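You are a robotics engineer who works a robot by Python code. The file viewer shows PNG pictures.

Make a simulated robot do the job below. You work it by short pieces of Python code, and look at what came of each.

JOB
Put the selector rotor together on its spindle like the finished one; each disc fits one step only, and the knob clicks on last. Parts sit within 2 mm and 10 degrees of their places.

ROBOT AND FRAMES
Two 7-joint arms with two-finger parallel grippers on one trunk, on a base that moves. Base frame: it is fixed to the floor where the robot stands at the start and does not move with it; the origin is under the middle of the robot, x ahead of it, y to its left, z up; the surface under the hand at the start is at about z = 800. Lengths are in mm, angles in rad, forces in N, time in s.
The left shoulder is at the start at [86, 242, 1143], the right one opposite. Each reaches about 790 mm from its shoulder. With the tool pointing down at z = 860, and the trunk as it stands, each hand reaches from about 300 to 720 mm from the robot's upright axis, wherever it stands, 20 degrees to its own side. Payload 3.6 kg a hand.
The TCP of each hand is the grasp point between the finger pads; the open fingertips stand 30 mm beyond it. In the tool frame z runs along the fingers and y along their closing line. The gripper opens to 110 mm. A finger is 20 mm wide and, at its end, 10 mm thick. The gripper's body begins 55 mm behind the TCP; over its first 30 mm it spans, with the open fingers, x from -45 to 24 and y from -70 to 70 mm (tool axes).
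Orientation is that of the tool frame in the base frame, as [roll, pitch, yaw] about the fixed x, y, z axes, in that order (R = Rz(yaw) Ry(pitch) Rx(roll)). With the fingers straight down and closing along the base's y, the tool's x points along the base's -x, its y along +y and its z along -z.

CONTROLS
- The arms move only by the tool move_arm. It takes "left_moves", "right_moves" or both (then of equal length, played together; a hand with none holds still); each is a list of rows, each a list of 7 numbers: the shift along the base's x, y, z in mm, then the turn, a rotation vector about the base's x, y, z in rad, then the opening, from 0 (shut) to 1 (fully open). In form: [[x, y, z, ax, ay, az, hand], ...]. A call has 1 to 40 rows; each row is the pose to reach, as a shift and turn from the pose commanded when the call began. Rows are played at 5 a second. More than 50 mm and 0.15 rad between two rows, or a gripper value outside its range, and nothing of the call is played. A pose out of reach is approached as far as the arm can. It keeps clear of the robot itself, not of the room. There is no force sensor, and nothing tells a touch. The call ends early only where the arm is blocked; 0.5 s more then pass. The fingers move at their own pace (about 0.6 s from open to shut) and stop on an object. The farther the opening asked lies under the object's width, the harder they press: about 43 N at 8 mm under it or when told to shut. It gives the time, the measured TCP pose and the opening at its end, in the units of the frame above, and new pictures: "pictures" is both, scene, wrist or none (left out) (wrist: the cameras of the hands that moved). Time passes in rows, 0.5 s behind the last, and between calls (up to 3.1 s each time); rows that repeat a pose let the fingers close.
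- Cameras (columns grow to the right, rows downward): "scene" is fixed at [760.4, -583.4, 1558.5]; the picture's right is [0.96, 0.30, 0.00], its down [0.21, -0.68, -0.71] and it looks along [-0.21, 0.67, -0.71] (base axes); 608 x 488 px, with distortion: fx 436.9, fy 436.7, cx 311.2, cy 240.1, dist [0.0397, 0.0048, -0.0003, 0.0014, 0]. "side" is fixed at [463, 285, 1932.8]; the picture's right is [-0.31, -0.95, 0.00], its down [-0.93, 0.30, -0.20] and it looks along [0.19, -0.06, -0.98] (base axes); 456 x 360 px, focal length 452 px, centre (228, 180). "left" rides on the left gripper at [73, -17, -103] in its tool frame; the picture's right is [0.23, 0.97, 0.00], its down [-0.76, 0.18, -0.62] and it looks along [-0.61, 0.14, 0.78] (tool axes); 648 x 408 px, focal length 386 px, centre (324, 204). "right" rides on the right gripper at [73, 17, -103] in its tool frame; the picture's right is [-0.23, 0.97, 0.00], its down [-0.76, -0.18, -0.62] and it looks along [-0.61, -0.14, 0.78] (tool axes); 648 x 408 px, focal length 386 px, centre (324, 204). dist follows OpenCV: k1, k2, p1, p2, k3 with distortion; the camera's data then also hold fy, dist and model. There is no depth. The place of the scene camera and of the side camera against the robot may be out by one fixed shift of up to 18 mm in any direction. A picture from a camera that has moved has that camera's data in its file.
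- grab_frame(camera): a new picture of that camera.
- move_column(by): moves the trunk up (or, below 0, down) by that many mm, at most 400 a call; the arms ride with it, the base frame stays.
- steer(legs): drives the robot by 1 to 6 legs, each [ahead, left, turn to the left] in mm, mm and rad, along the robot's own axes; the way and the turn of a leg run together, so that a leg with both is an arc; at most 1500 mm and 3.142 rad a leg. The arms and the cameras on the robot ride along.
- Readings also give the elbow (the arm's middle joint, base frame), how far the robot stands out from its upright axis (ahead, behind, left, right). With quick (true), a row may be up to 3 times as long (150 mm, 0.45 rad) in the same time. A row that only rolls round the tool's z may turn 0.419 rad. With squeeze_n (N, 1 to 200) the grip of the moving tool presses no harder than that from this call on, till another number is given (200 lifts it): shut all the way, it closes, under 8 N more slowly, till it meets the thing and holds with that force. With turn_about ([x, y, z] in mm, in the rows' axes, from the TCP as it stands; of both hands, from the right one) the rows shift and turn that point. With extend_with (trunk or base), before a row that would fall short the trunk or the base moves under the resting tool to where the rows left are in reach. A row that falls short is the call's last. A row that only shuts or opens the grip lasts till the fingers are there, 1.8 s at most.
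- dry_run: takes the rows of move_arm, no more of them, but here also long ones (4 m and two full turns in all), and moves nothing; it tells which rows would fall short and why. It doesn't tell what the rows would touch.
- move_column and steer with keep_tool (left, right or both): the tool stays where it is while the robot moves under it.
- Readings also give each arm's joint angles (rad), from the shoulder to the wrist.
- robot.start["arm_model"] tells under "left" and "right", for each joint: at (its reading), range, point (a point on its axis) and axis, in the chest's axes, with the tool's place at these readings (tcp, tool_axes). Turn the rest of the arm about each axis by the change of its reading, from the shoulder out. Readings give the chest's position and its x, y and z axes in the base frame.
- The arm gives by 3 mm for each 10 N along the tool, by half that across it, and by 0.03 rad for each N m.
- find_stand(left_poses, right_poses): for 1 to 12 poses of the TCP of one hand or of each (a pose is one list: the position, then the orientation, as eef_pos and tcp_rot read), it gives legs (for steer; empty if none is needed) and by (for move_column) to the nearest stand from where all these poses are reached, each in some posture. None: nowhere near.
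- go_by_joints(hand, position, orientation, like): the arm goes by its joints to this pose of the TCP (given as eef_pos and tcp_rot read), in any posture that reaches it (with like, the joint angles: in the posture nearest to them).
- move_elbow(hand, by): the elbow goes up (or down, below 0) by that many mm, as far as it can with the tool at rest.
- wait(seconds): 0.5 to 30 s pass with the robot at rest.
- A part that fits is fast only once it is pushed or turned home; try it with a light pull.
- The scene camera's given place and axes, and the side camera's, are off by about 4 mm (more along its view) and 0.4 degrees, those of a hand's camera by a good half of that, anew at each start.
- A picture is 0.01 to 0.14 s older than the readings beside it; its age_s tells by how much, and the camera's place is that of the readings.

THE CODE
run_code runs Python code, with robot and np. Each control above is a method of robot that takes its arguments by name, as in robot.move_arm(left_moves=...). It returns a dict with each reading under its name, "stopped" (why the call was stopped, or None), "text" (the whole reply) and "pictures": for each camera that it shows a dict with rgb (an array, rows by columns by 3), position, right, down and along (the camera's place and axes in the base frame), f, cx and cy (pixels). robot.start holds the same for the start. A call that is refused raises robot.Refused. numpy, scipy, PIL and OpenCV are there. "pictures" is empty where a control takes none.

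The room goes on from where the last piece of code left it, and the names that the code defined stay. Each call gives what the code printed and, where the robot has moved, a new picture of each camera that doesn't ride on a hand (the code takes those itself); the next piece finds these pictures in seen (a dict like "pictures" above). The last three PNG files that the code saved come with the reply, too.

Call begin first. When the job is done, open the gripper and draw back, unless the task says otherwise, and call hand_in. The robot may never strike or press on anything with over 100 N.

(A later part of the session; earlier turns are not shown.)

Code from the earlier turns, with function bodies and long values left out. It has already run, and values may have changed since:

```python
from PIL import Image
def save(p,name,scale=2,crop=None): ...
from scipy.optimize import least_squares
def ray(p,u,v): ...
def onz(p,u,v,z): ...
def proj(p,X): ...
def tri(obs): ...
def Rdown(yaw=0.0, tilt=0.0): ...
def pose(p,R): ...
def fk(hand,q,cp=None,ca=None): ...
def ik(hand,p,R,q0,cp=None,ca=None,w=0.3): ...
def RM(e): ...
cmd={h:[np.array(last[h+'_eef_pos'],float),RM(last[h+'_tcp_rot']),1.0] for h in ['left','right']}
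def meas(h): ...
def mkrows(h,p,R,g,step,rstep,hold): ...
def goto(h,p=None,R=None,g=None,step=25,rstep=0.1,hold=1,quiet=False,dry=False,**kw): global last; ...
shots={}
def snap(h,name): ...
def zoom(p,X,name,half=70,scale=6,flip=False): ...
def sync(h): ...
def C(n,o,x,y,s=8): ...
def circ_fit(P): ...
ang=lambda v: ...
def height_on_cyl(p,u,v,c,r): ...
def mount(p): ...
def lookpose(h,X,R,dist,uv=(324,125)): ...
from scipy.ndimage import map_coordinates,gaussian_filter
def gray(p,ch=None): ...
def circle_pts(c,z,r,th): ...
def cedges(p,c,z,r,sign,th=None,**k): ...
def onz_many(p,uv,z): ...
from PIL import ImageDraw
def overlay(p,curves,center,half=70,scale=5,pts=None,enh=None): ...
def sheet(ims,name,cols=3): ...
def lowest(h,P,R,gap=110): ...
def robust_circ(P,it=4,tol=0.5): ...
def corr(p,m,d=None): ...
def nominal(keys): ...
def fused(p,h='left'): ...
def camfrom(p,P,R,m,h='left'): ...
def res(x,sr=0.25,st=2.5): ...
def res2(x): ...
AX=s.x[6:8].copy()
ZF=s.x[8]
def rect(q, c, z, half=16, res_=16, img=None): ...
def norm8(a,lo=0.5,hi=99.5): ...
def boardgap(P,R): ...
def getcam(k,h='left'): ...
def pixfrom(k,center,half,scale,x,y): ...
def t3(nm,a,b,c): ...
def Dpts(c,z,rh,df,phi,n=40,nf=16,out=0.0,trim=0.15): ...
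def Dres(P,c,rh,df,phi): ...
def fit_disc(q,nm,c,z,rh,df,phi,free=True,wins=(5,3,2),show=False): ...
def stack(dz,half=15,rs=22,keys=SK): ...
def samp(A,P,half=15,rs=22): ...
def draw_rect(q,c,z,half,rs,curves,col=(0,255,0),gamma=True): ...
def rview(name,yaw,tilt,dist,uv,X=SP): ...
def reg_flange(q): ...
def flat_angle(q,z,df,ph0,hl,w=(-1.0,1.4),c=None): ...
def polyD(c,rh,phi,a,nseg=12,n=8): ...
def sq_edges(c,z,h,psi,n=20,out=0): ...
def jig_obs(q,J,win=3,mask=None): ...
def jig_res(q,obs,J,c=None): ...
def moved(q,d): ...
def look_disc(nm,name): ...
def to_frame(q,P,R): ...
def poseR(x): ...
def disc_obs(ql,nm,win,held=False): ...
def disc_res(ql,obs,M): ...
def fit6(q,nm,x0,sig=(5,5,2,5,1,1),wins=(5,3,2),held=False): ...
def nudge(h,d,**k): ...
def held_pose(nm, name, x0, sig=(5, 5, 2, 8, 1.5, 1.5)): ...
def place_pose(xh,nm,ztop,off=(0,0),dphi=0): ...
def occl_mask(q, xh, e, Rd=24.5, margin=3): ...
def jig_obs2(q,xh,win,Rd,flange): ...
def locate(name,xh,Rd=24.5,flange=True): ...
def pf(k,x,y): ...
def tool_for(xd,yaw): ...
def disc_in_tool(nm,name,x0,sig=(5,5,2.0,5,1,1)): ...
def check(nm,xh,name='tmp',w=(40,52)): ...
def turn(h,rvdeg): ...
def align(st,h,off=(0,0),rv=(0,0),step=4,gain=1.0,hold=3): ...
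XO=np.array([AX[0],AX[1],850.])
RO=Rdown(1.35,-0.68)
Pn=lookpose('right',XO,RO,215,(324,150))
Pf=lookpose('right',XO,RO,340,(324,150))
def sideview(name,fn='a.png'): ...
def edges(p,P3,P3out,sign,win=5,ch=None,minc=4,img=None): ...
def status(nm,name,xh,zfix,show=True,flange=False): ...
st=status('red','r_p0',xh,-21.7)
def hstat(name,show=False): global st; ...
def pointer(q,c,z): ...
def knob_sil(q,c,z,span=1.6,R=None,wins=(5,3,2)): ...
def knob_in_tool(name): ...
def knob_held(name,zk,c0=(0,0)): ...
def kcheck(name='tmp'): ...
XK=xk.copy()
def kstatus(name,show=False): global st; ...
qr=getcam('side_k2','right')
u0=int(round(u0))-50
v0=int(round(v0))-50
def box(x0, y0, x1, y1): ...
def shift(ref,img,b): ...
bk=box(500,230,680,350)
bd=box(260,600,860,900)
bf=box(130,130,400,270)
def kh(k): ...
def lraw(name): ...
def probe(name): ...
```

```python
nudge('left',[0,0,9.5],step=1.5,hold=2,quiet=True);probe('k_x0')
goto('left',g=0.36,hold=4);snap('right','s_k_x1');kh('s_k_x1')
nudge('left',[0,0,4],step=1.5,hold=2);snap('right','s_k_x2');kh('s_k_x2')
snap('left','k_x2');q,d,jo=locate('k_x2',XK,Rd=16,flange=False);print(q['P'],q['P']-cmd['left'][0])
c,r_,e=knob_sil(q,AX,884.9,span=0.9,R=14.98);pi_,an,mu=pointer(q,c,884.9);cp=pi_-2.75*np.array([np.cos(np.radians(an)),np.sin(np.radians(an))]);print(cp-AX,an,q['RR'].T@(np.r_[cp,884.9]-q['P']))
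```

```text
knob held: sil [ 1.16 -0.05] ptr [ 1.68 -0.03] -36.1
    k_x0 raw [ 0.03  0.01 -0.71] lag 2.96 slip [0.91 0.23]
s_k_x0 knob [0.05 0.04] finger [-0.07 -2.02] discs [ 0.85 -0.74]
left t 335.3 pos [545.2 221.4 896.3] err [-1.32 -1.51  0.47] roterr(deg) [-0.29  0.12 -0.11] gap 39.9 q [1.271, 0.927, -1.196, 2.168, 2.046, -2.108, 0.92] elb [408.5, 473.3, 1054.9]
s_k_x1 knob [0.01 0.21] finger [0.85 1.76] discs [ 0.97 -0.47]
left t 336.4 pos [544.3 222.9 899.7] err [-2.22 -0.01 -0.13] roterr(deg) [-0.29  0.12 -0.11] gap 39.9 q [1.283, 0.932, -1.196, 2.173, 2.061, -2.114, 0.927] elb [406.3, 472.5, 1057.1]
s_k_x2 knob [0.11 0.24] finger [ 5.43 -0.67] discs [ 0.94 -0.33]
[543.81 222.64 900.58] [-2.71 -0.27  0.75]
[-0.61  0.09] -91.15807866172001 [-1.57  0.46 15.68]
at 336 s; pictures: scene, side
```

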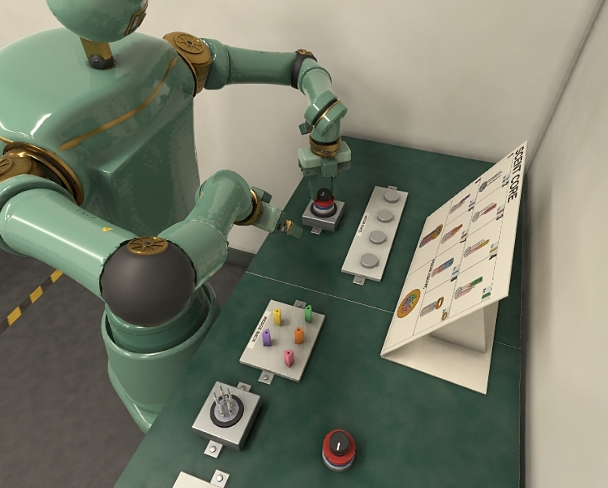

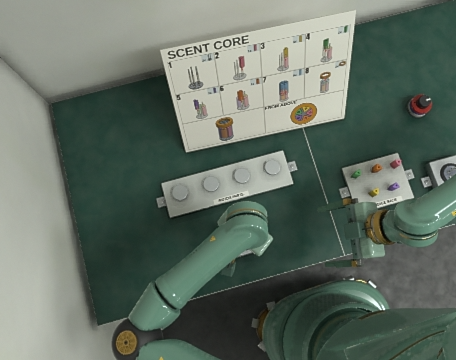

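```python
nudge('left',q['RR']@np.array([-0.5,0.5,0]),g=0.31,hold=2)
goto('left',g=0.0,hold=10,squeeze_n=3)
snap('right','s_y0');kh('s_y0')
nudge('left',[0,0,4],step=0.6,hold=3);snap('right','s_y1');kh('s_y1')
sheet([overlay(dict(getcam('side_k2','right'),rgb=shots[k]['rgb']),[],XO+[0,0,15],50,7).rotate(180) for k in ['s_y0','s_y1']],'b.png',2)
```

```text
left t 337.4 pos [544.6 222.9 899.3] err [-2.62  0.12 -0.53] roterr(deg) [-0.17 -0.16 -0.22] gap 34.1 q [1.281, 0.932, -1.196, 2.178, 2.051, -2.112, 0.929] elb [406.3, 472.5, 1057.1]
left t 340.2 pos [545.5 222.8 900.2] err [-1.72  0.02  0.37] roterr(deg) [-0.26  0.07 -0.05] gap 31.3 q [1.283, 0.93, -1.197, 2.171, 2.059, -2.114, 0.923] elb [406.3, 472.5, 1057.1]
s_y0 knob [0.06 0.29] finger [1.36 0.76] discs [ 0.91 -0.46]
left t 342.3 pos [546.5 222.6 902.7] err [-0.72 -0.18 -1.13] roterr(deg) [-0.34  0.29 -0.11] gap 31.3 q [1.295, 0.93, -1.197, 2.166, 2.073, -2.119, 0.925] elb [410.4, 479.0, 1058.4]
s_y1 knob [-0.67  0.31] finger [1.04 1.22] discs [0.36 3.62]
at 342 s; pictures: scene, side, b.png
```

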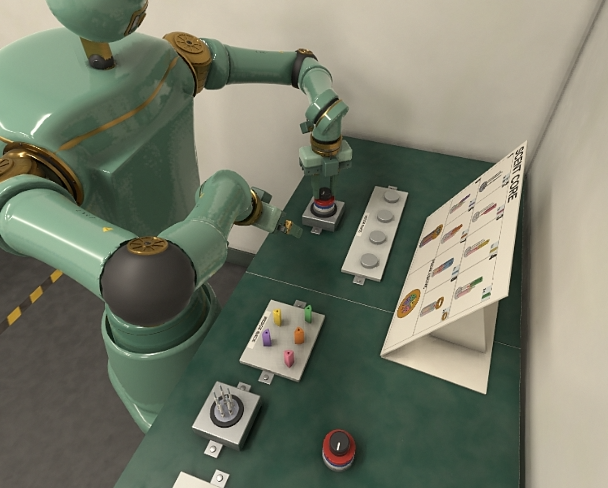

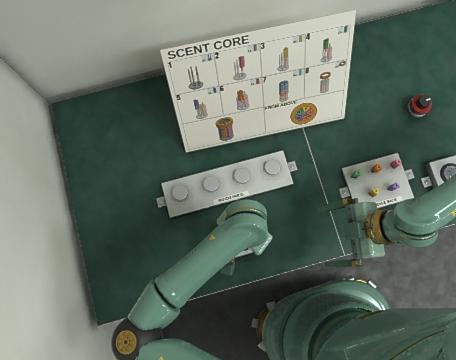

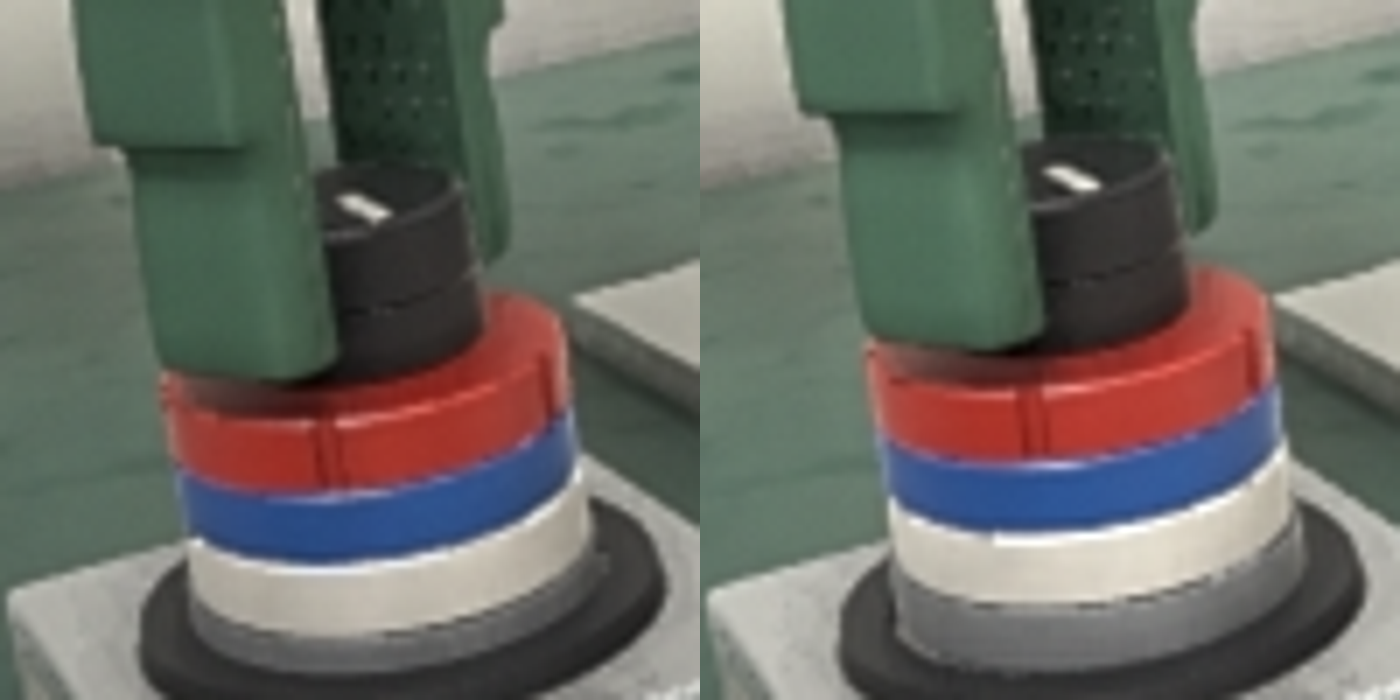

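```python
nudge('left',[0,0,-5.5],step=0.6,hold=3);snap('right','s_y2');kh('s_y2')
bj=box(30,800,200,990)
for k in ['side_k0','s_y0','s_y1','s_y2']: print(k,'discs vs jig',shift('side_k2',k,bd)-shift('side_k2',k,bj))
sheet([overlay(dict(getcam('side_k2','right'),rgb=shots[k]['rgb']),[],XO+[0,0,10],50,7).rotate(180) for k in ['s_y0','s_y2']],'b.png',2)
```

```text
left t 345.0 pos [545.  222.2 900. ] err [-2.22 -0.58  1.67] roterr(deg) [-0.21  0.31 -0.11] gap 31.3 q [1.286, 0.927, -1.199, 2.166, 2.061, -2.114, 0.923] elb [408.0, 477.5, 1055.0]
s_y2 knob [-0.17  0.25] finger [1.07 0.9 ] discs [-0.08 -0.19]
side_k0 discs vs jig [ 0.03 -0.06]
s_y0 discs vs jig [ 0.1  -0.51]
s_y1 discs vs jig [-0.51  3.53]
s_y2 discs vs jig [-0.47 -0.35]
at 345 s; pictures: scene, side, b.png
```

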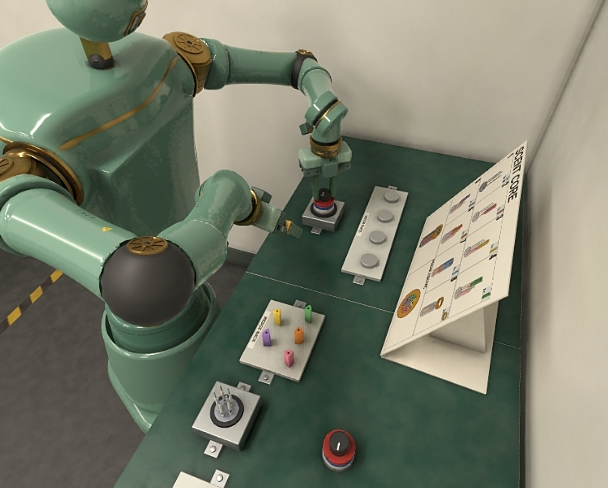

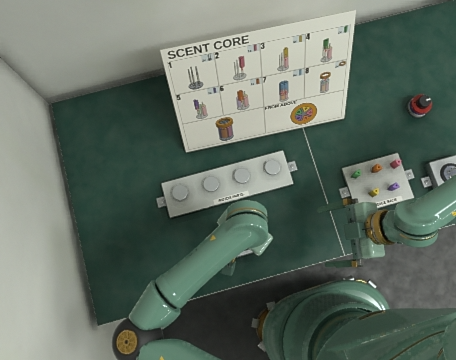

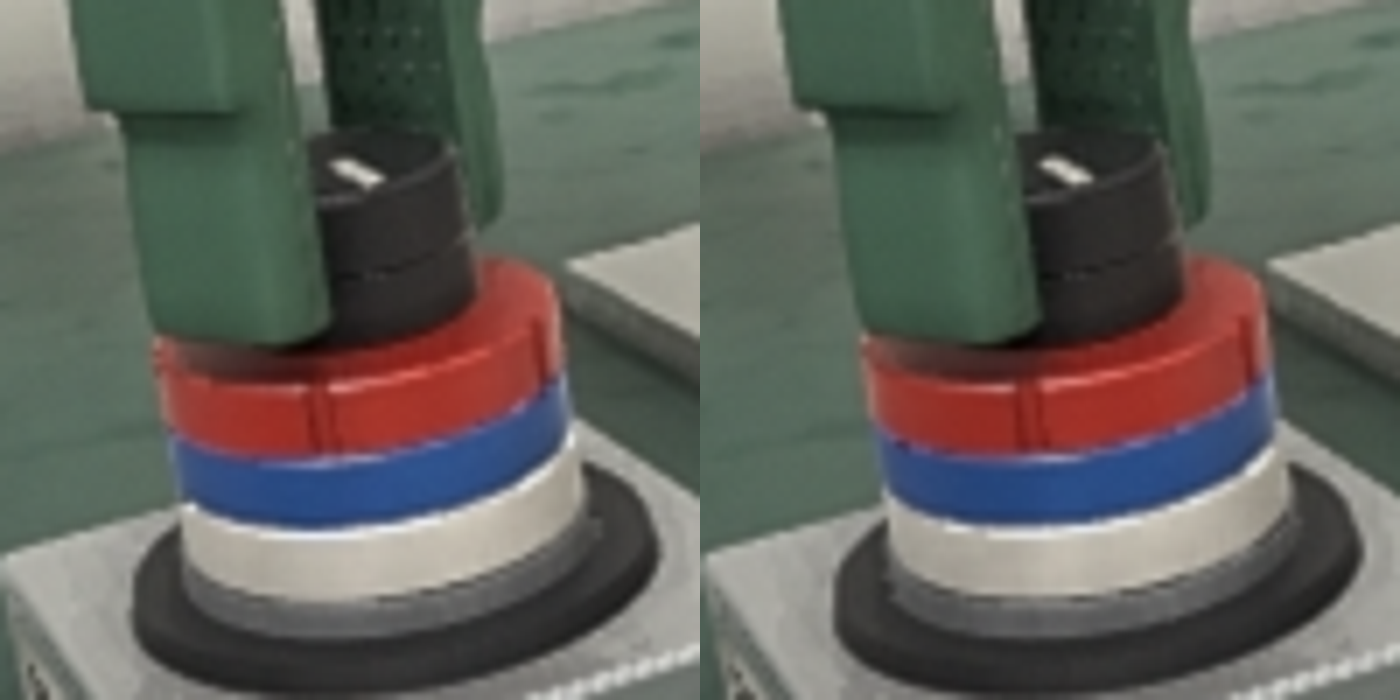

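```python
goto('left',g=0.4,hold=6);snap('right','s_z0')
B={'knob':bk,'red':box(300,560,780,720),'white':box(300,770,800,880),'flange':box(330,870,800,970)}
bj2=box(160,790,260,990);bj3=box(870,640,1000,900)
for k in ['side_k0','side_k1','side_k2','side_k3','side_k4','side_k5','side_k6','side_k7','s_k_w0','s_k_w1','s_k_w2','s_k_x0','s_k_x1','s_k_x2','s_y0','s_y1','s_y2','s_z0']:
    j=(shift('side_k2',k,bj2)+shift('side_k2',k,bj3))/2
    print(k.ljust(8),'jig',j,' '.join(f"{n} {shift('side_k2',k,b)-j}" for n,b in B.items()))
```

```text
left t 346.8 pos [545.3 222.2 899.5] err [-1.92 -0.58  1.17] roterr(deg) [-0.08 -0.09 -0.17] gap 44.6 q [1.283, 0.929, -1.199, 2.171, 2.051, -2.112, 0.927] elb [408.0, 477.5, 1055.0]
side_k0  jig [0.75 0.04] knob [ 2.82 -1.58] red [-0.24  0.35] white [-0.01 -0.02] flange [ 0.24 -0.01]
side_k1  jig [ 0.68 -0.01] knob [0.16 2.37] red [-0.02  0.25] white [-0.02  0.1 ] flange [0.01 0.06]
side_k2  jig [-0.  0.] knob [-0. -0.] red [-0.  0.] white [ 0. -0.] flange [ 0. -0.]
side_k3  jig [ 0.84 -0.34] knob [0.2  0.18] red [-0.14  0.08] white [0.02 0.01] flange [ 0.03 -0.07]
side_k4  jig [ 1.23 -0.12] knob [0.15 0.15] red [0.07 0.07] white [ 0.03 -0.02] flange [ 0.04 -0.01]
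side_k5  jig [0.74 0.03] knob [ 0.6  -0.41] red [ 0.26 -0.05] white [ 0.15 -0.02] flange [ 0.14 -0.04]
side_k6  jig [0.79 0.05] knob [10.12 -1.71] red [8.82 3.79] white [-0.09  0.  ] flange [0.15 0.01]
side_k7  jig [0.23 0.12] knob [-0.18 -0.34] red [-0.41 -0.44] white [-0.49 -0.43] flange [ 0.02 -0.34]
s_k_w0   jig [ 0.16 -0.04] knob [-0.27 -0.46] red [-0.31 -0.6 ] white [-0.55 -0.56] flange [-0.13 -0.41]
s_k_w1   jig [-0.23 -0.  ] knob [-0.54 -0.57] red [-0.22 -0.7 ] white [-0.67 -0.6 ] flange [-0.07 -0.48]
s_k_w2   jig [-0.11 -0.17] knob [-0.43 -0.67] red [-0.06 -0.7 ] white [-0.29 -0.58] flange [-0.09 -0.4 ]
s_k_x0   jig [ 0.77 -0.41] knob [ 0.13 -0.29] red [ 0.53 -0.44] white [-0.22 -0.32] flange [ 0.23 -0.33]
s_k_x1   jig [ 0.73 -0.18] knob [ 0.24 -0.08] red [ 0.4  -0.29] white [ 0.1 -0.3] flange [ 0.24 -0.23]
s_k_x2   jig [ 0.73 -0.08] knob [ 0.32 -0.01] red [ 0.52 -0.35] white [-0.01 -0.26] flange [ 0.34 -0.25]
s_y0     jig [0.69 0.04] knob [ 0.28 -0.21] red [ 0.55 -0.51] white [ 0.22 -0.51] flange [ 0.56 -0.38]
s_y1     jig [0.77 0.03] knob [-1.09  3.9 ] red [-0.52  3.9 ] white [-0.86  3.69] flange [-1.15  4.  ]
s_y2     jig [0.39 0.07] knob [-0.64 -0.01] red [-0.71 -0.14] white [-0.69 -0.26] flange [-0.54 -0.1 ]
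s_z0     jig [0.77 0.03] knob [-0.24 -0.14] red [ 0.42 -0.63] white [-0.52 -0.52] flange [-0.04 -0.31]
at 347 s; pictures: scene, side
```

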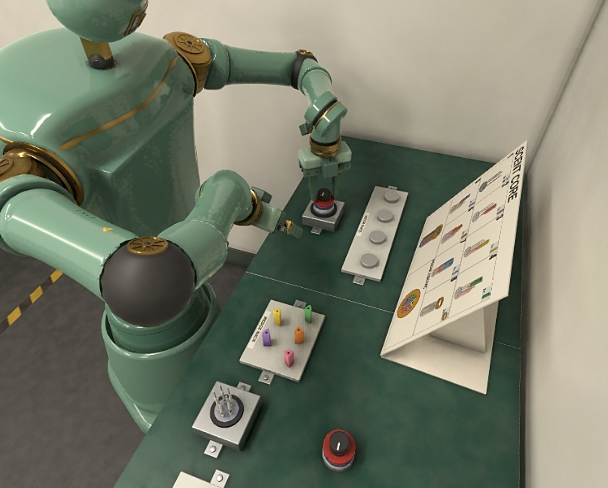

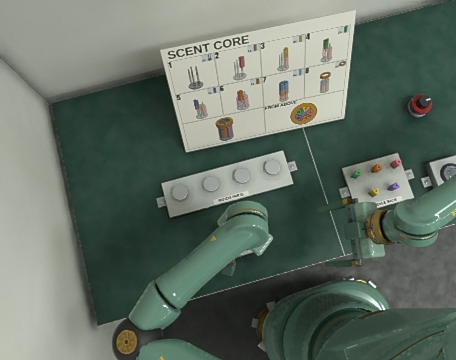

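```python
ims=[]
for k in ['k_u0','k_u1','k_pull','k_pull2']:
    im=Image.fromarray(np.clip(shots[k]['rgb']*1.5,0,255).astype(np.uint8)).crop((235,20,415,160)).resize((720,560),Image.BICUBIC);ImageDraw.Draw(im).text((5,5),k,fill=(255,255,0));ims.append(im)
sheet(ims,'a.png',2)
br=(275,58,375,82)
for a,b in [('k_u0','k_u1'),('k_u0','k_u2'),('k_pull','k_pull2'),('k_pull','k_u0'),('k_pull','k_n2'),('k_pull','k_r1')]: print(a,b,'red disc in hand camera',shift(a,b,br),'collar',shift(a,b,(270,12,380,40)))
```

```text
k_u0 k_u1 red disc in hand camera [0.25 0.05] collar [ 0.39 -1.06]
k_u0 k_u2 red disc in hand camera [0.15 0.11] collar [-0.78 -0.13]
k_pull k_pull2 red disc in hand camera [-0.9  -3.21] collar [-0.83 -2.68]
k_pull k_u0 red disc in hand camera [ 0.03 -0.08] collar [-0.03 -0.21]
k_pull k_n2 red disc in hand camera [0.13 0.9 ] collar [0.05 0.82]
k_pull k_r1 red disc in hand camera [0.29 0.75] collar [0.32 0.46]
at 347 s; pictures: a.png
```

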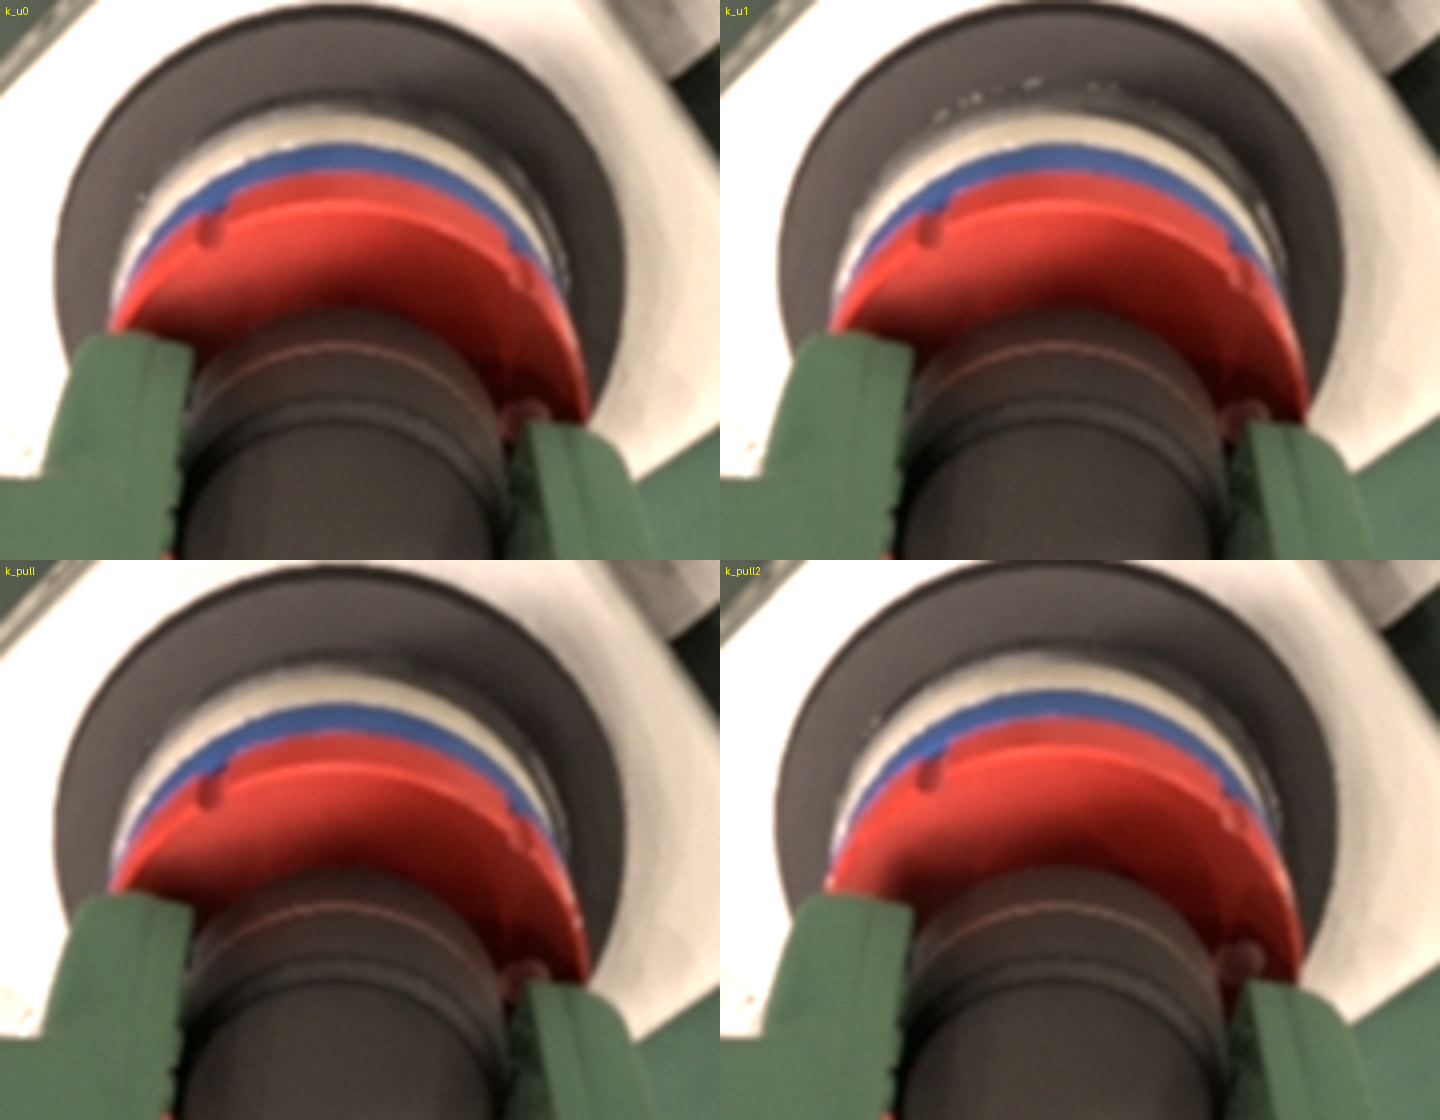

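```python
def knob_free(name):
    snap('left',name);q,d,jo=locate(name,XK,Rd=16,flange=False)
    c,r_,e=knob_sil(q,AX,884.9,span=0.9,R=14.98);pi_,an,mu=pointer(q,c,884.9);cp=pi_-2.75*np.array([np.cos(np.radians(an)),np.sin(np.radians(an))])
    loc=q['RR'].T@(np.r_[cp,884.9]-q['P']);print('TCP',q['P'],'lag',q['P']-cmd['left'][0],'knob off',cp-AX,round(an,1),'in tool',loc);return q,loc
def heights(k):
    snap('right',k);j=(shift('side_k2',k,bj2)+shift('side_k2',k,bj3))/2
    print(k.ljust(8),' '.join(f"{n} {shift('side_k2',k,b)-j}" for n,b in B.items()))
q,loc=knob_free('k_z0')
nudge('left',q['RR']@np.array([0,(loc[1]+0.27)*0.7,0]),g=0.31,hold=2)
q,loc=knob_free('k_z1')
goto('left',g=0.0,hold=8,squeeze_n=40)
q,loc=knob_free('k_z2');heights('s_z2')
nudge('left',[0,0,-4.5],step=1,hold=3);q,loc=knob_free('k_z3');heights('s_z3')
nudge('left',[0,0,4],step=1,hold=2);q,loc=knob_free('k_z4');heights('s_z4')
```

```text
TCP [545.49 222.3  899.91] lag [-1.73 -0.48  1.58] knob off [-0.32 -0.31] -91.1 in tool [-0.84 -0.81 15.01]
left t 348.7 pos [545.4 222.1 899.3] err [-1.5  -0.47  0.97] roterr(deg) [-0.26  0.07 -0.11] gap 34.5 q [1.283, 0.927, -1.201, 2.168, 2.051, -2.112, 0.925] elb [411.0, 474.0, 1055.2]
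TCP [545.56 222.08 899.07] lag [-1.35 -0.49  0.74] knob off [-0.18 -0.27] -91.2 in tool [-0.68 -0.56 14.17]
left t 350.9 pos [545.  221.9 899.5] err [-1.9  -0.67  1.17] roterr(deg) [-0.26  0.07 -0.11] gap 30.9 q [1.283, 0.927, -1.203, 2.169, 2.053, -2.112, 0.927] elb [411.0, 474.0, 1055.2]
TCP [545.12 221.88 899.33] lag [-1.78 -0.69  1.  ] knob off [-0.35 -0.48] -91.1 in tool [-0.83 -0.33 14.43]
s_z2     knob [ 0.03 -0.  ] red [-0.09 -0.18] white [-0.15 -0.31] flange [-0.2  -0.15]
left t 352.6 pos [545.5 222.2 899.2] err [-1.4  -0.37  5.37] roterr(deg) [-0.19 -0.02 -0.11] gap 30.9 q [1.281, 0.927, -1.201, 2.164, 2.049, -2.11, 0.92] elb [411.0, 474.0, 1055.2]
TCP [545.59 222.08 898.97] lag [-1.32 -0.49  5.14] knob off [ 0.02 -0.08] -91.6 in tool [-0.61 -0.32 14.07]
s_z3     knob [-0.51 -0.22] red [-0.88 -0.28] white [-0.79 -0.31] flange [-0.29 -0.14]
left t 353.9 pos [545.2 222.  899.3] err [-1.7  -0.57  1.47] roterr(deg) [-0.03 -0.06  0.01] gap 30.9 q [1.285, 0.927, -1.204, 2.169, 2.049, -2.11, 0.925] elb [409.0, 474.7, 1058.2]
TCP [545.29 221.84 899.12] lag [-1.62 -0.73  1.29] knob off [-0.23 -0.37] -91.2 in tool [-0.7  -0.33 14.22]
s_z4     knob [-0.19 -0.06] red [-0.1  -0.41] white [-0.45 -0.39] flange [-0.21 -0.25]
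at 354 s; pictures: scene, side
```

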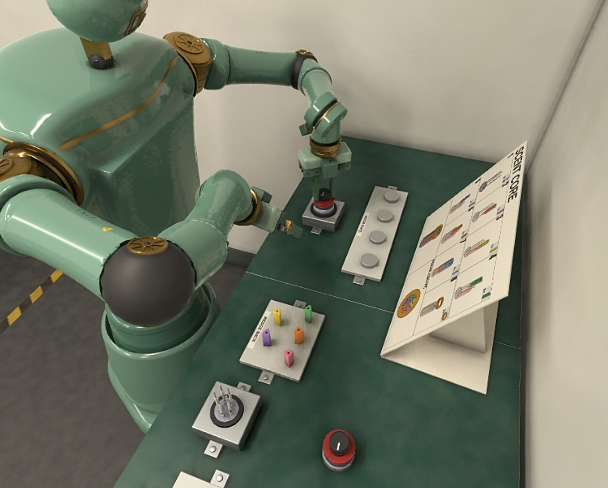

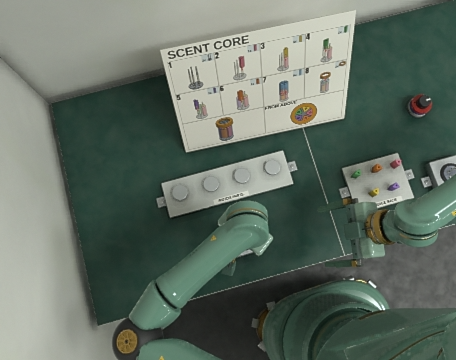

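```python
XK=np.array([0.7,-0.33,-14.4,-35.8,0,0]);zk=-14.4
nudge('left',[0,0,1.8],step=0.6,hold=3,quiet=True);heights('s_a0');kstatus('k_a0')
if st['h']>1.2:
    nudge('left',[0,0,8],step=1,hold=1,quiet=True);kstatus('k_a1')
    nudge('left',[0,0,11],step=1.5,hold=3,quiet=True);kstatus('k_a2')
snap('right','s_a2');overlay(getcam('s_a2','right'),[],XO+[0,0,15],55,9).rotate(180).save('b.png')
```

```text
s_a0     knob [0.07 1.65] red [0.47 1.25] white [-0.19  1.15] flange [-0.99  1.08]
knob held: sil [ 0.28 -0.3 ] ptr [ 0.81 -0.3 ] -35.7
  corr [0.42 0.49 0.36] n [('top', 5), ('bot', 44), ('side', 7), ('side', 4)] TCP [545.21 221.67 900.59] TCP-cmd [-1.69 -0.9   0.96]
  OFF [ 0.24 -0.77] Hk 1.79 dphi -0.38 tooltilt [0.05 0.13] slip [0.11 0.03]
knob held: sil [ 0.31 -0.32] ptr [ 0.78 -0.27] -35.7
  corr [-0.57  0.25  0.39] n [('top', 6), ('bot', 44), ('side', 7), ('side', 5)] TCP [545.26 223.2  908.5 ] TCP-cmd [-1.65  0.63  0.87]
  OFF [0.28 0.75] Hk 9.7 dphi -0.36 tooltilt [0.08 0.15] slip [0.08 0.06]
knob held: sil [ 0.21 -0.17] ptr [ 0.81 -0.29] -35.7
  corr [-0.46  0.04  0.2 ] n [('top', 9), ('bot', 44), ('side', 9), ('side', 6)] TCP [544.36 221.61 919.34] TCP-cmd [-2.54 -0.96  0.72]
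  OFF [-0.6  -0.83] Hk 20.55 dphi -0.41 tooltilt [0.01 0.14] slip [0.11 0.04]
at 359 s; pictures: scene, side, b.png
```

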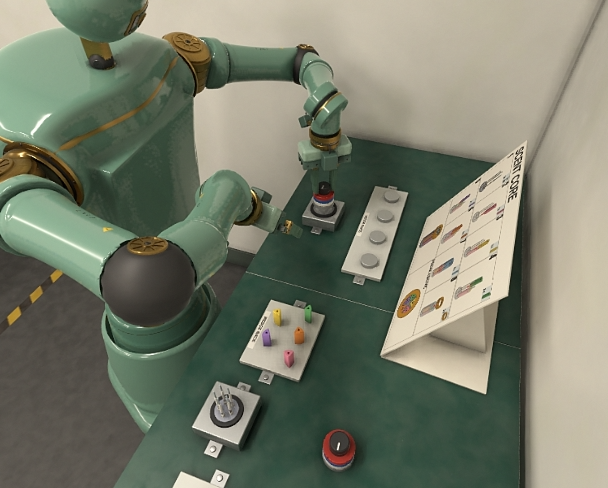

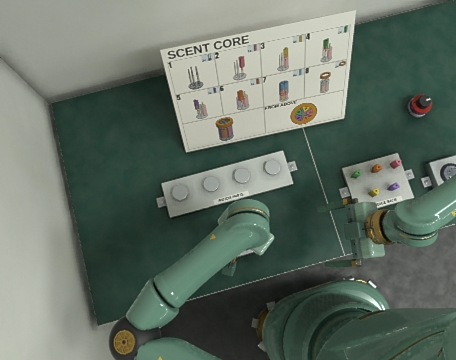

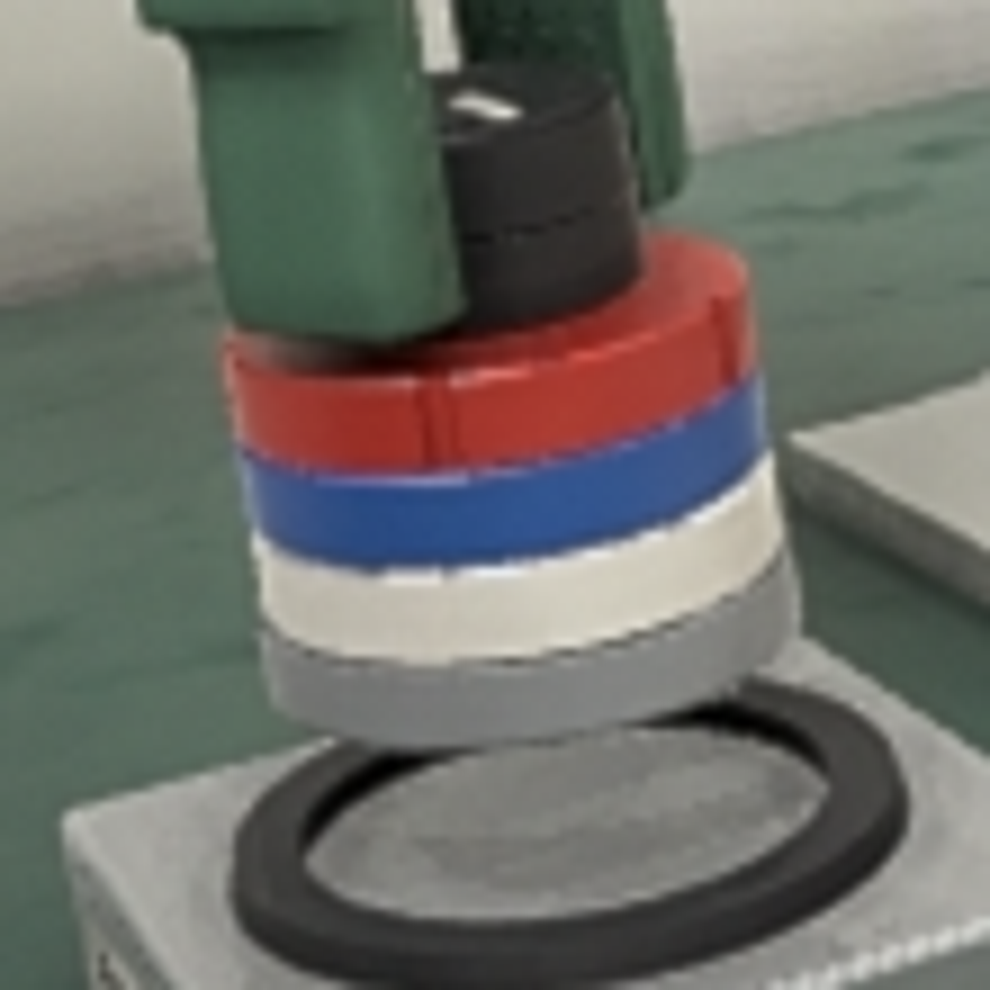

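```python
B0=np.array([0.25,-0.3])
st['dphi']=0;align(st,7.5,off=B0,gain=0.5,step=1.5);kstatus('k_b0')
for i in range(3):
    if np.linalg.norm(st['off']-B0)<0.55: break
    st['dphi']=0;align(st,st['h']-0.5,off=B0,gain=0.45,step=2);kstatus('k_b1')
d=st['h']-1.8
nudge('left',[0,0,-d],step=0.7,hold=2,quiet=True);kstatus('k_b2')
if st['h']<2.9:
    nudge('left',[0,0,-2.5],step=0.7,hold=2,quiet=True);kstatus('k_b3');heights('s_b3')
    nudge('left',[0,0,-3.5],step=0.8,hold=3,quiet=True);kstatus('k_b4');heights('s_b4')
```

```text
left t 361.9 pos [545.2 222.5 905.6] err [-2.13 -0.33  0.02] roterr(deg) [-0.11 -0.04 -0.05] gap 30.9 q [1.311, 0.935, -1.211, 2.176, 2.075, -2.112, 0.93] elb [406.5, 476.5, 1057.8]
knob held: sil [ 0.26 -0.28] ptr [ 0.78 -0.29] -35.6
  corr [-0.36  0.11  0.15] n [('top', 5), ('bot', 44), ('side', 7), ('side', 4)] TCP [544.62 223.2  905.54] TCP-cmd [-2.71  0.37 -0.04]
  OFF [-0.34  0.75] Hk 6.74 dphi -0.23 tooltilt [0.02 0.16] slip [0.08 0.04]
left t 362.8 pos [546.5 220.4 906.8] err [-1.09 -1.96  1.72] roterr(deg) [-0.15  0.01 -0.05] gap 30.9 q [1.314, 0.929, -1.213, 2.171, 2.077, -2.114, 0.932] elb [406.4, 473.3, 1062.4]
knob held: sil [ 0.32 -0.31] ptr [ 0.81 -0.26] -36.0
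  corr [-0.13 -0.07 -0.16] n [('top', 6), ('bot', 44), ('side', 7), ('side', 5)] TCP [545.97 221.69 906.1 ] TCP-cmd [-1.63 -0.67  1.02]
  OFF [ 1.01 -0.77] Hk 7.31 dphi -0.6 tooltilt [0.   0.18] slip [0.11 0.07]
left t 363.7 pos [546.9 221.4 905.7] err [-0.35 -1.17  1.12] roterr(deg) [-0.15  0.01 -0.05] gap 30.9 q [1.311, 0.929, -1.213, 2.171, 2.073, -2.114, 0.934] elb [406.4, 473.3, 1062.4]
knob held: sil [ 0.26 -0.27] ptr [ 0.8 -0.3] -35.6
  corr [-1.51 -0.02 -0.21] n [('top', 6), ('bot', 44), ('side', 7), ('side', 5)] TCP [545.57 221.53 905.2 ] TCP-cmd [-1.68 -1.04  0.62]
  OFF [ 0.6  -0.92] Hk 6.41 dphi -0.23 tooltilt [0.07 0.17] slip [0.1  0.03]
left t 364.6 pos [545.6 222.4 904.8] err [-1.5  -0.45  0.72] roterr(deg) [-0.15  0.01 -0.05] gap 30.9 q [1.311, 0.932, -1.213, 2.175, 2.073, -2.112, 0.932] elb [408.1, 477.6, 1059.7]
knob held: sil [ 0.25 -0.28] ptr [ 0.81 -0.3 ] -35.7
  corr [-0.3   0.15  0.44] n [('top', 6), ('bot', 44), ('side', 7), ('side', 4)] TCP [544.81 222.28 905.28] TCP-cmd [-2.29 -0.57  1.2 ]
  OFF [-0.16 -0.17] Hk 6.48 dphi -0.32 tooltilt [0.04 0.16] slip [0.11 0.03]
knob held: sil [ 0.3  -0.33] ptr [ 0.8  -0.26] -35.9
  corr [-0.19  0.29  0.41] n [('top', 4), ('bot', 44), ('side', 7), ('side', 4)] TCP [544.87 221.82 899.78] TCP-cmd [-2.23 -1.03  0.38]
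  OFF [-0.1  -0.61] Hk 0.98 dphi -0.46 tooltilt [0.03 0.09] slip [0.1  0.07]
knob held: sil [ 0.29 -0.31] ptr [ 0.78 -0.27] -35.8
  corr [-0.09  0.04 -0.04] n [('top', 4), ('bot', 44), ('side', 7), ('side', 4)] TCP [545.08 222.05 899.14] TCP-cmd [-2.02 -0.8   2.24]
  OFF [ 0.12 -0.42] Hk 0.34 dphi -0.46 tooltilt [0.02 0.22] slip [0.08 0.06]
s_b3     knob [ 0.05 -0.13] red [-0.13 -0.29] white [-0.07 -0.39] flange [-0.13 -0.24]
knob held: sil [ 0.29 -0.32] ptr [ 0.8  -0.26] -35.9
  corr [-0.36  0.36  0.31] n [('top', 4), ('bot', 44), ('side', 7), ('side', 4)] TCP [545.16 222.08 898.84] TCP-cmd [-1.93 -0.77  5.44]
  OFF [ 0.24 -0.4 ] Hk 0.04 dphi -0.62 tooltilt [-0.13  0.3 ] slip [0.1  0.07]
s_b4     knob [-0.08 -0.22] red [-0.3  -0.37] white [-0.45 -0.45] flange [ 0.01 -0.23]
at 370 s; pictures: scene, side
```

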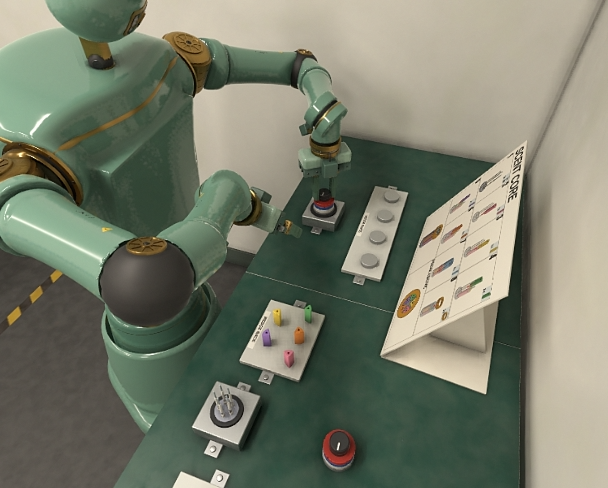

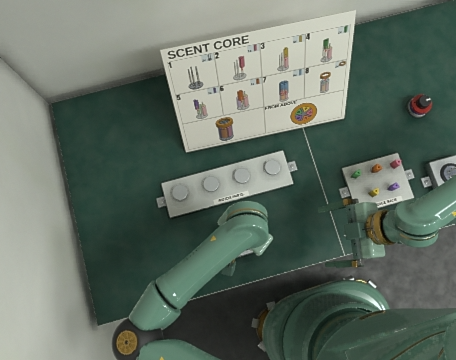

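```python
nudge('left',[0,0,3.8],step=1,hold=1,quiet=True)
goto('left',g=0.32,hold=4);heights('s_c0')
goto('left',g=0.0,hold=10,squeeze_n=3)
nudge('left',[0,0,2.8],step=0.5,hold=3);heights('s_c1')
nudge('left',[0,0,-4.2],step=0.5,hold=3);heights('s_c2')
goto('left',g=0.5,hold=8);heights('s_c3')
```

```text
left t 372.4 pos [545.7 221.7 897.6] err [-1.4  -1.15  0.4 ] roterr(deg) [-0.16 -0.07 -0.17] gap 34.5 q [1.292, 0.929, -1.215, 2.166, 2.046, -2.098, 0.918] elb [409.4, 473.7, 1058.3]
s_c0     knob [-0.45  0.04] red [-0.15 -0.38] white [-0.54 -0.16] flange [-0.42 -0.04]
left t 375.2 pos [545.2 222.  897.3] err [-1.9  -0.85  0.1 ] roterr(deg) [-0.23  0.03 -0.17] gap 31.4 q [1.292, 0.93, -1.215, 2.168, 2.046, -2.098, 0.916] elb [408.9, 474.8, 1058.6]
left t 377.1 pos [547.  221.2 899.4] err [-0.1  -1.65 -0.6 ] roterr(deg) [-0.23  0.03 -0.17] gap 31.4 q [1.299, 0.93, -1.216, 2.168, 2.054, -2.1, 0.92] elb [408.4, 475.3, 1057.1]
s_c1     knob [-0.23  2.12] red [0.26 1.84] white [-0.15  1.66] flange [-1.17  1.78]
left t 379.8 pos [545.2 222.4 897.8] err [-1.9  -0.45  2.  ] roterr(deg) [-0.1   0.04 -0.11] gap 31.4 q [1.264, 0.923, -1.185, 2.166, 2.051, -2.121, 0.925] elb [408.1, 473.8, 1053.0]
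s_c2     knob [-0.06 -0.13] red [-0.26 -0.28] white [-0.28 -0.31] flange [-0.25 -0.17]
left t 382.0 pos [545.7 222.5 897.3] err [-1.4  -0.35  1.5 ] roterr(deg) [-0.12  0.17 -0.11] gap 55.7 q [1.264, 0.923, -1.185, 2.162, 2.049, -2.121, 0.922] elb [404.6, 476.5, 1053.6]
s_c3     knob [-0.13 -0.07] red [-1.28  0.09] white [-0.28 -0.46] flange [-0.19 -0.21]
at 382 s; pictures: scene, side
```

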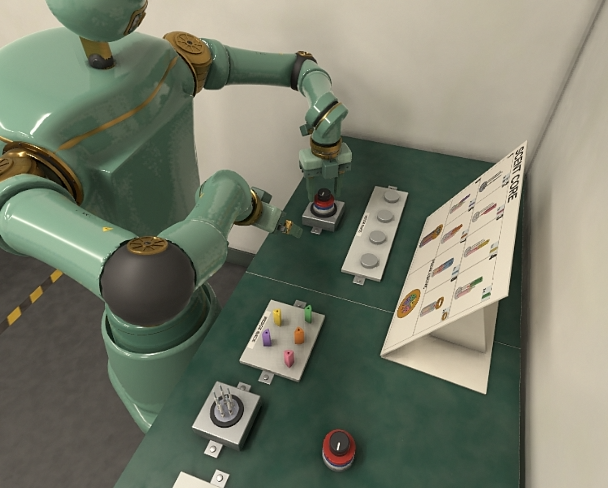

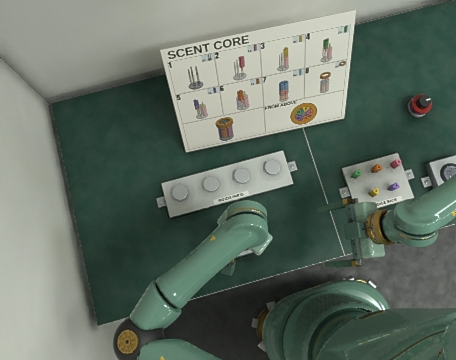

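```python
nudge('left',[0,0,22],step=5,hold=0)
nudge('left',[0,0,35],step=12,g=1.0,hold=3,squeeze_n=200)
snap('left','fin_top');q,d,jo=locate('fin_top',None,flange=False)
c,r_,e=knob_sil(q,AX,884.6,span=1.5);pi_,an,mu=pointer(q,c,884.6);print('knob centre off',c-AX,'pointer',an)
zr=ZF+27;A=rect(q,AX,zr,28,10);g=(np.arange(560)+0.5)/10-28;X=-g[:,None]+0*g;Y=-g[None,:]+0*g[:,None]
m=np.hypot(X-18.2*np.cos(np.radians(58)),Y-18.2*np.sin(np.radians(58)))<3.3;Rr=A[:,:,0];mm=m&(Rr<(np.percentile(Rr[m],5)+np.percentile(Rr[m],90))/2);da=np.degrees(np.arctan2(Y[mm].mean(),X[mm].mean()));print('red hole',da,'pointer - hole',an-da)
overlay(q,[],np.r_[AX,862],75,6).save('a.png')
goto('left',[600,330,1020],Rdown(-0.5),hold=0);sync('left')
goto('right',Pn+[-6,-16,10],RO,step=15,hold=3);sync('right')
snap('right','fin_side')
a=overlay(getcam('fin_side','right'),[],XO+[0,0,8],75,5).rotate(180);b=overlay(getcam('m3','right'),[],[725.2,-320,828],75,5).rotate(180);sheet([a,b],'b.png',2)
goto('right',Pf,RO,hold=0);sync('right')
goto('right',[530,-120,1040],Rdown(0.3,0),hold=1);sync('right')
```

```text
left t 383.3 pos [547.  221.5 918.6] err [-0.1  -1.35  0.8 ] roterr(deg) [-0.16  0.14 -0.11] gap 55.7 q [1.335, 0.929, -1.196, 2.171, 2.131, -2.15, 0.956] elb [411.0, 471.8, 1066.4]
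left t 384.6 pos [545.9 222.5 955. ] err [-1.2  -0.35  2.2 ] roterr(deg) [-0.16  0.14 -0.11] gap 109.9 q [1.456, 0.937, -1.215, 2.182, 2.264, -2.196, 1.007] elb [420.8, 476.4, 1091.5]
knob centre off [-0.21 -0.13] pointer -91.04359657494753
red hole 58.00978456399092 pointer - hole -149.05338113893845
left t 386.3 pos [ 599.9  327.8 1019.7] err [-0.1 -2.2 -0.3] roterr(deg) [-0.19 -0.16  0.25] gap 109.9 q [1.663, 1.107, -1.239, 1.902, 2.442, -2.283, 1.127] elb [382.5, 509.9, 1137.3]
right t 388.6 pos [515.5 131.5 899.8] err [ 1.4  -0.72 -2.  ] roterr(deg) [-0.11  0.05  0.28] gap 110.1 q [1.836, 0.112, -1.96, 1.95, -2.346, 0.735, -2.517] elb [531.5, -250.1, 1155.5]
right t 390.1 pos [483.1  36.1 933.8] err [ 2.37 -2.14 -2.48] roterr(deg) [-0.03 -0.16  0.08] gap 110.1 q [1.946, 0.419, -1.984, 2.318, -2.412, 0.778, -2.484] elb [508.9, -342.8, 1187.5]
resync right
right t 393.2 pos [ 527.5 -117.9 1038.1] err [-2.5  2.1 -1.9] roterr(deg) [ 0.2   0.24 -0.37] gap 110.1 q [2.396, 0.571, -1.979, 2.122, -1.566, 1.524, -2.506] elb [446.2, -387.7, 1299.1]
at 393 s; pictures: scene, side, a.png, b.png
```

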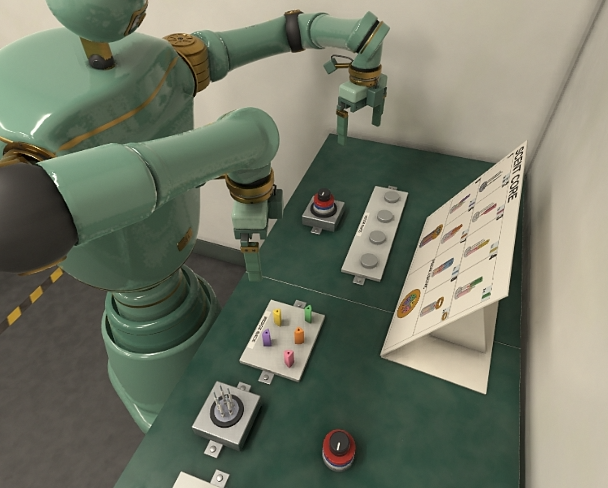

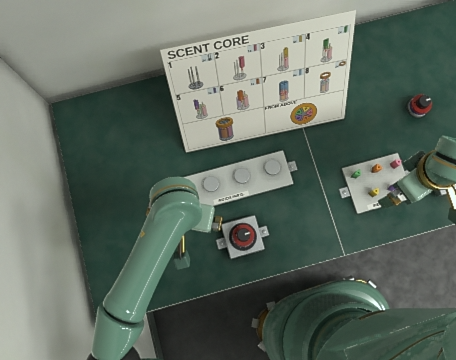

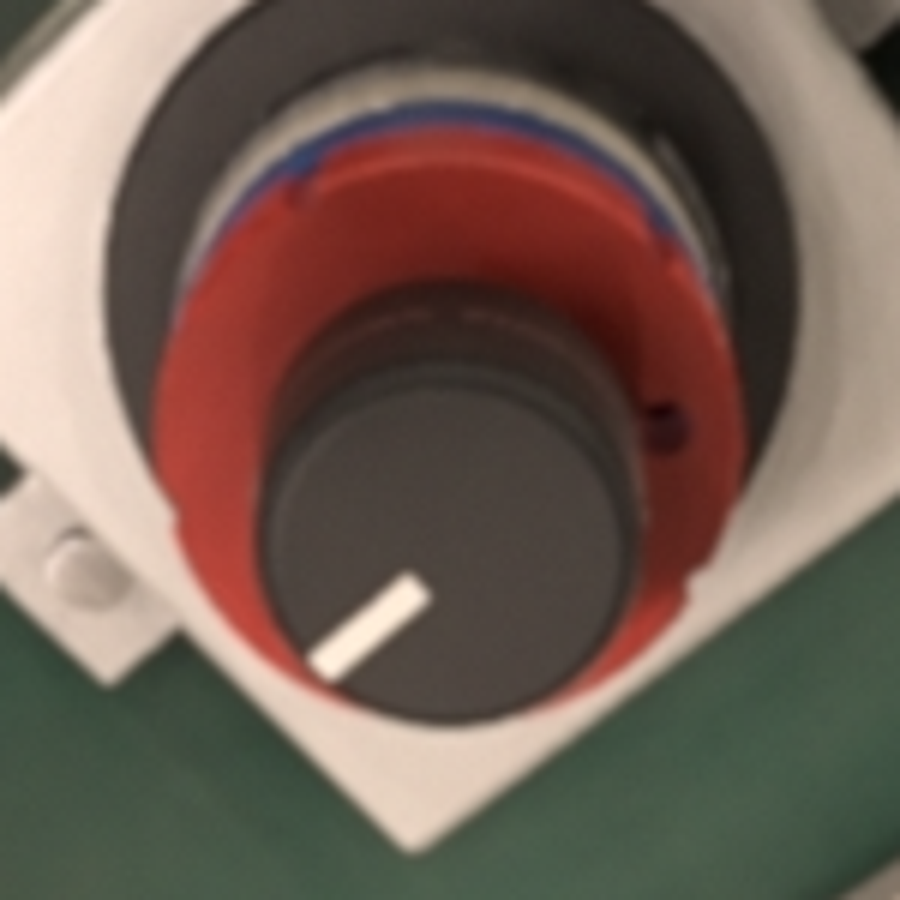

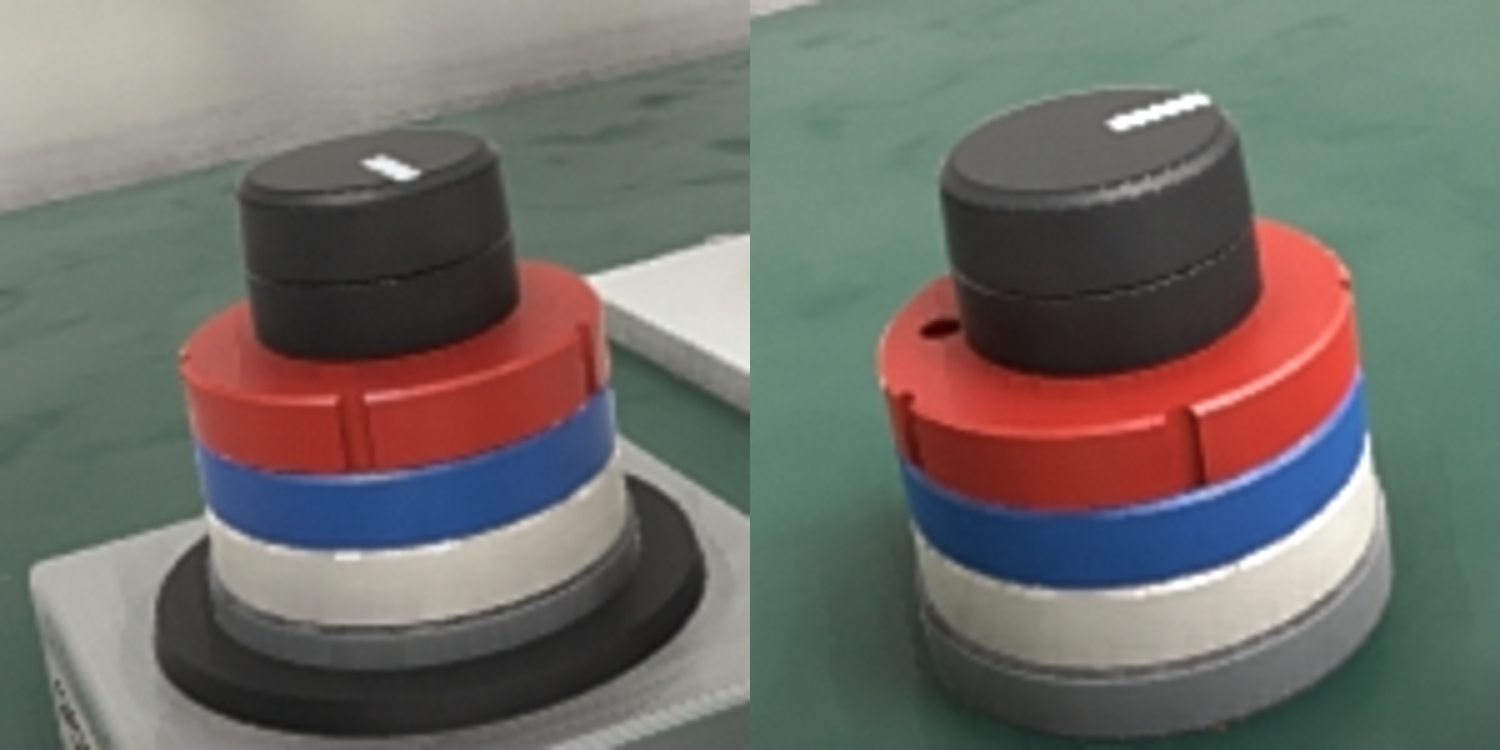

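Request:
hand_in()

```text
Handed in.
```

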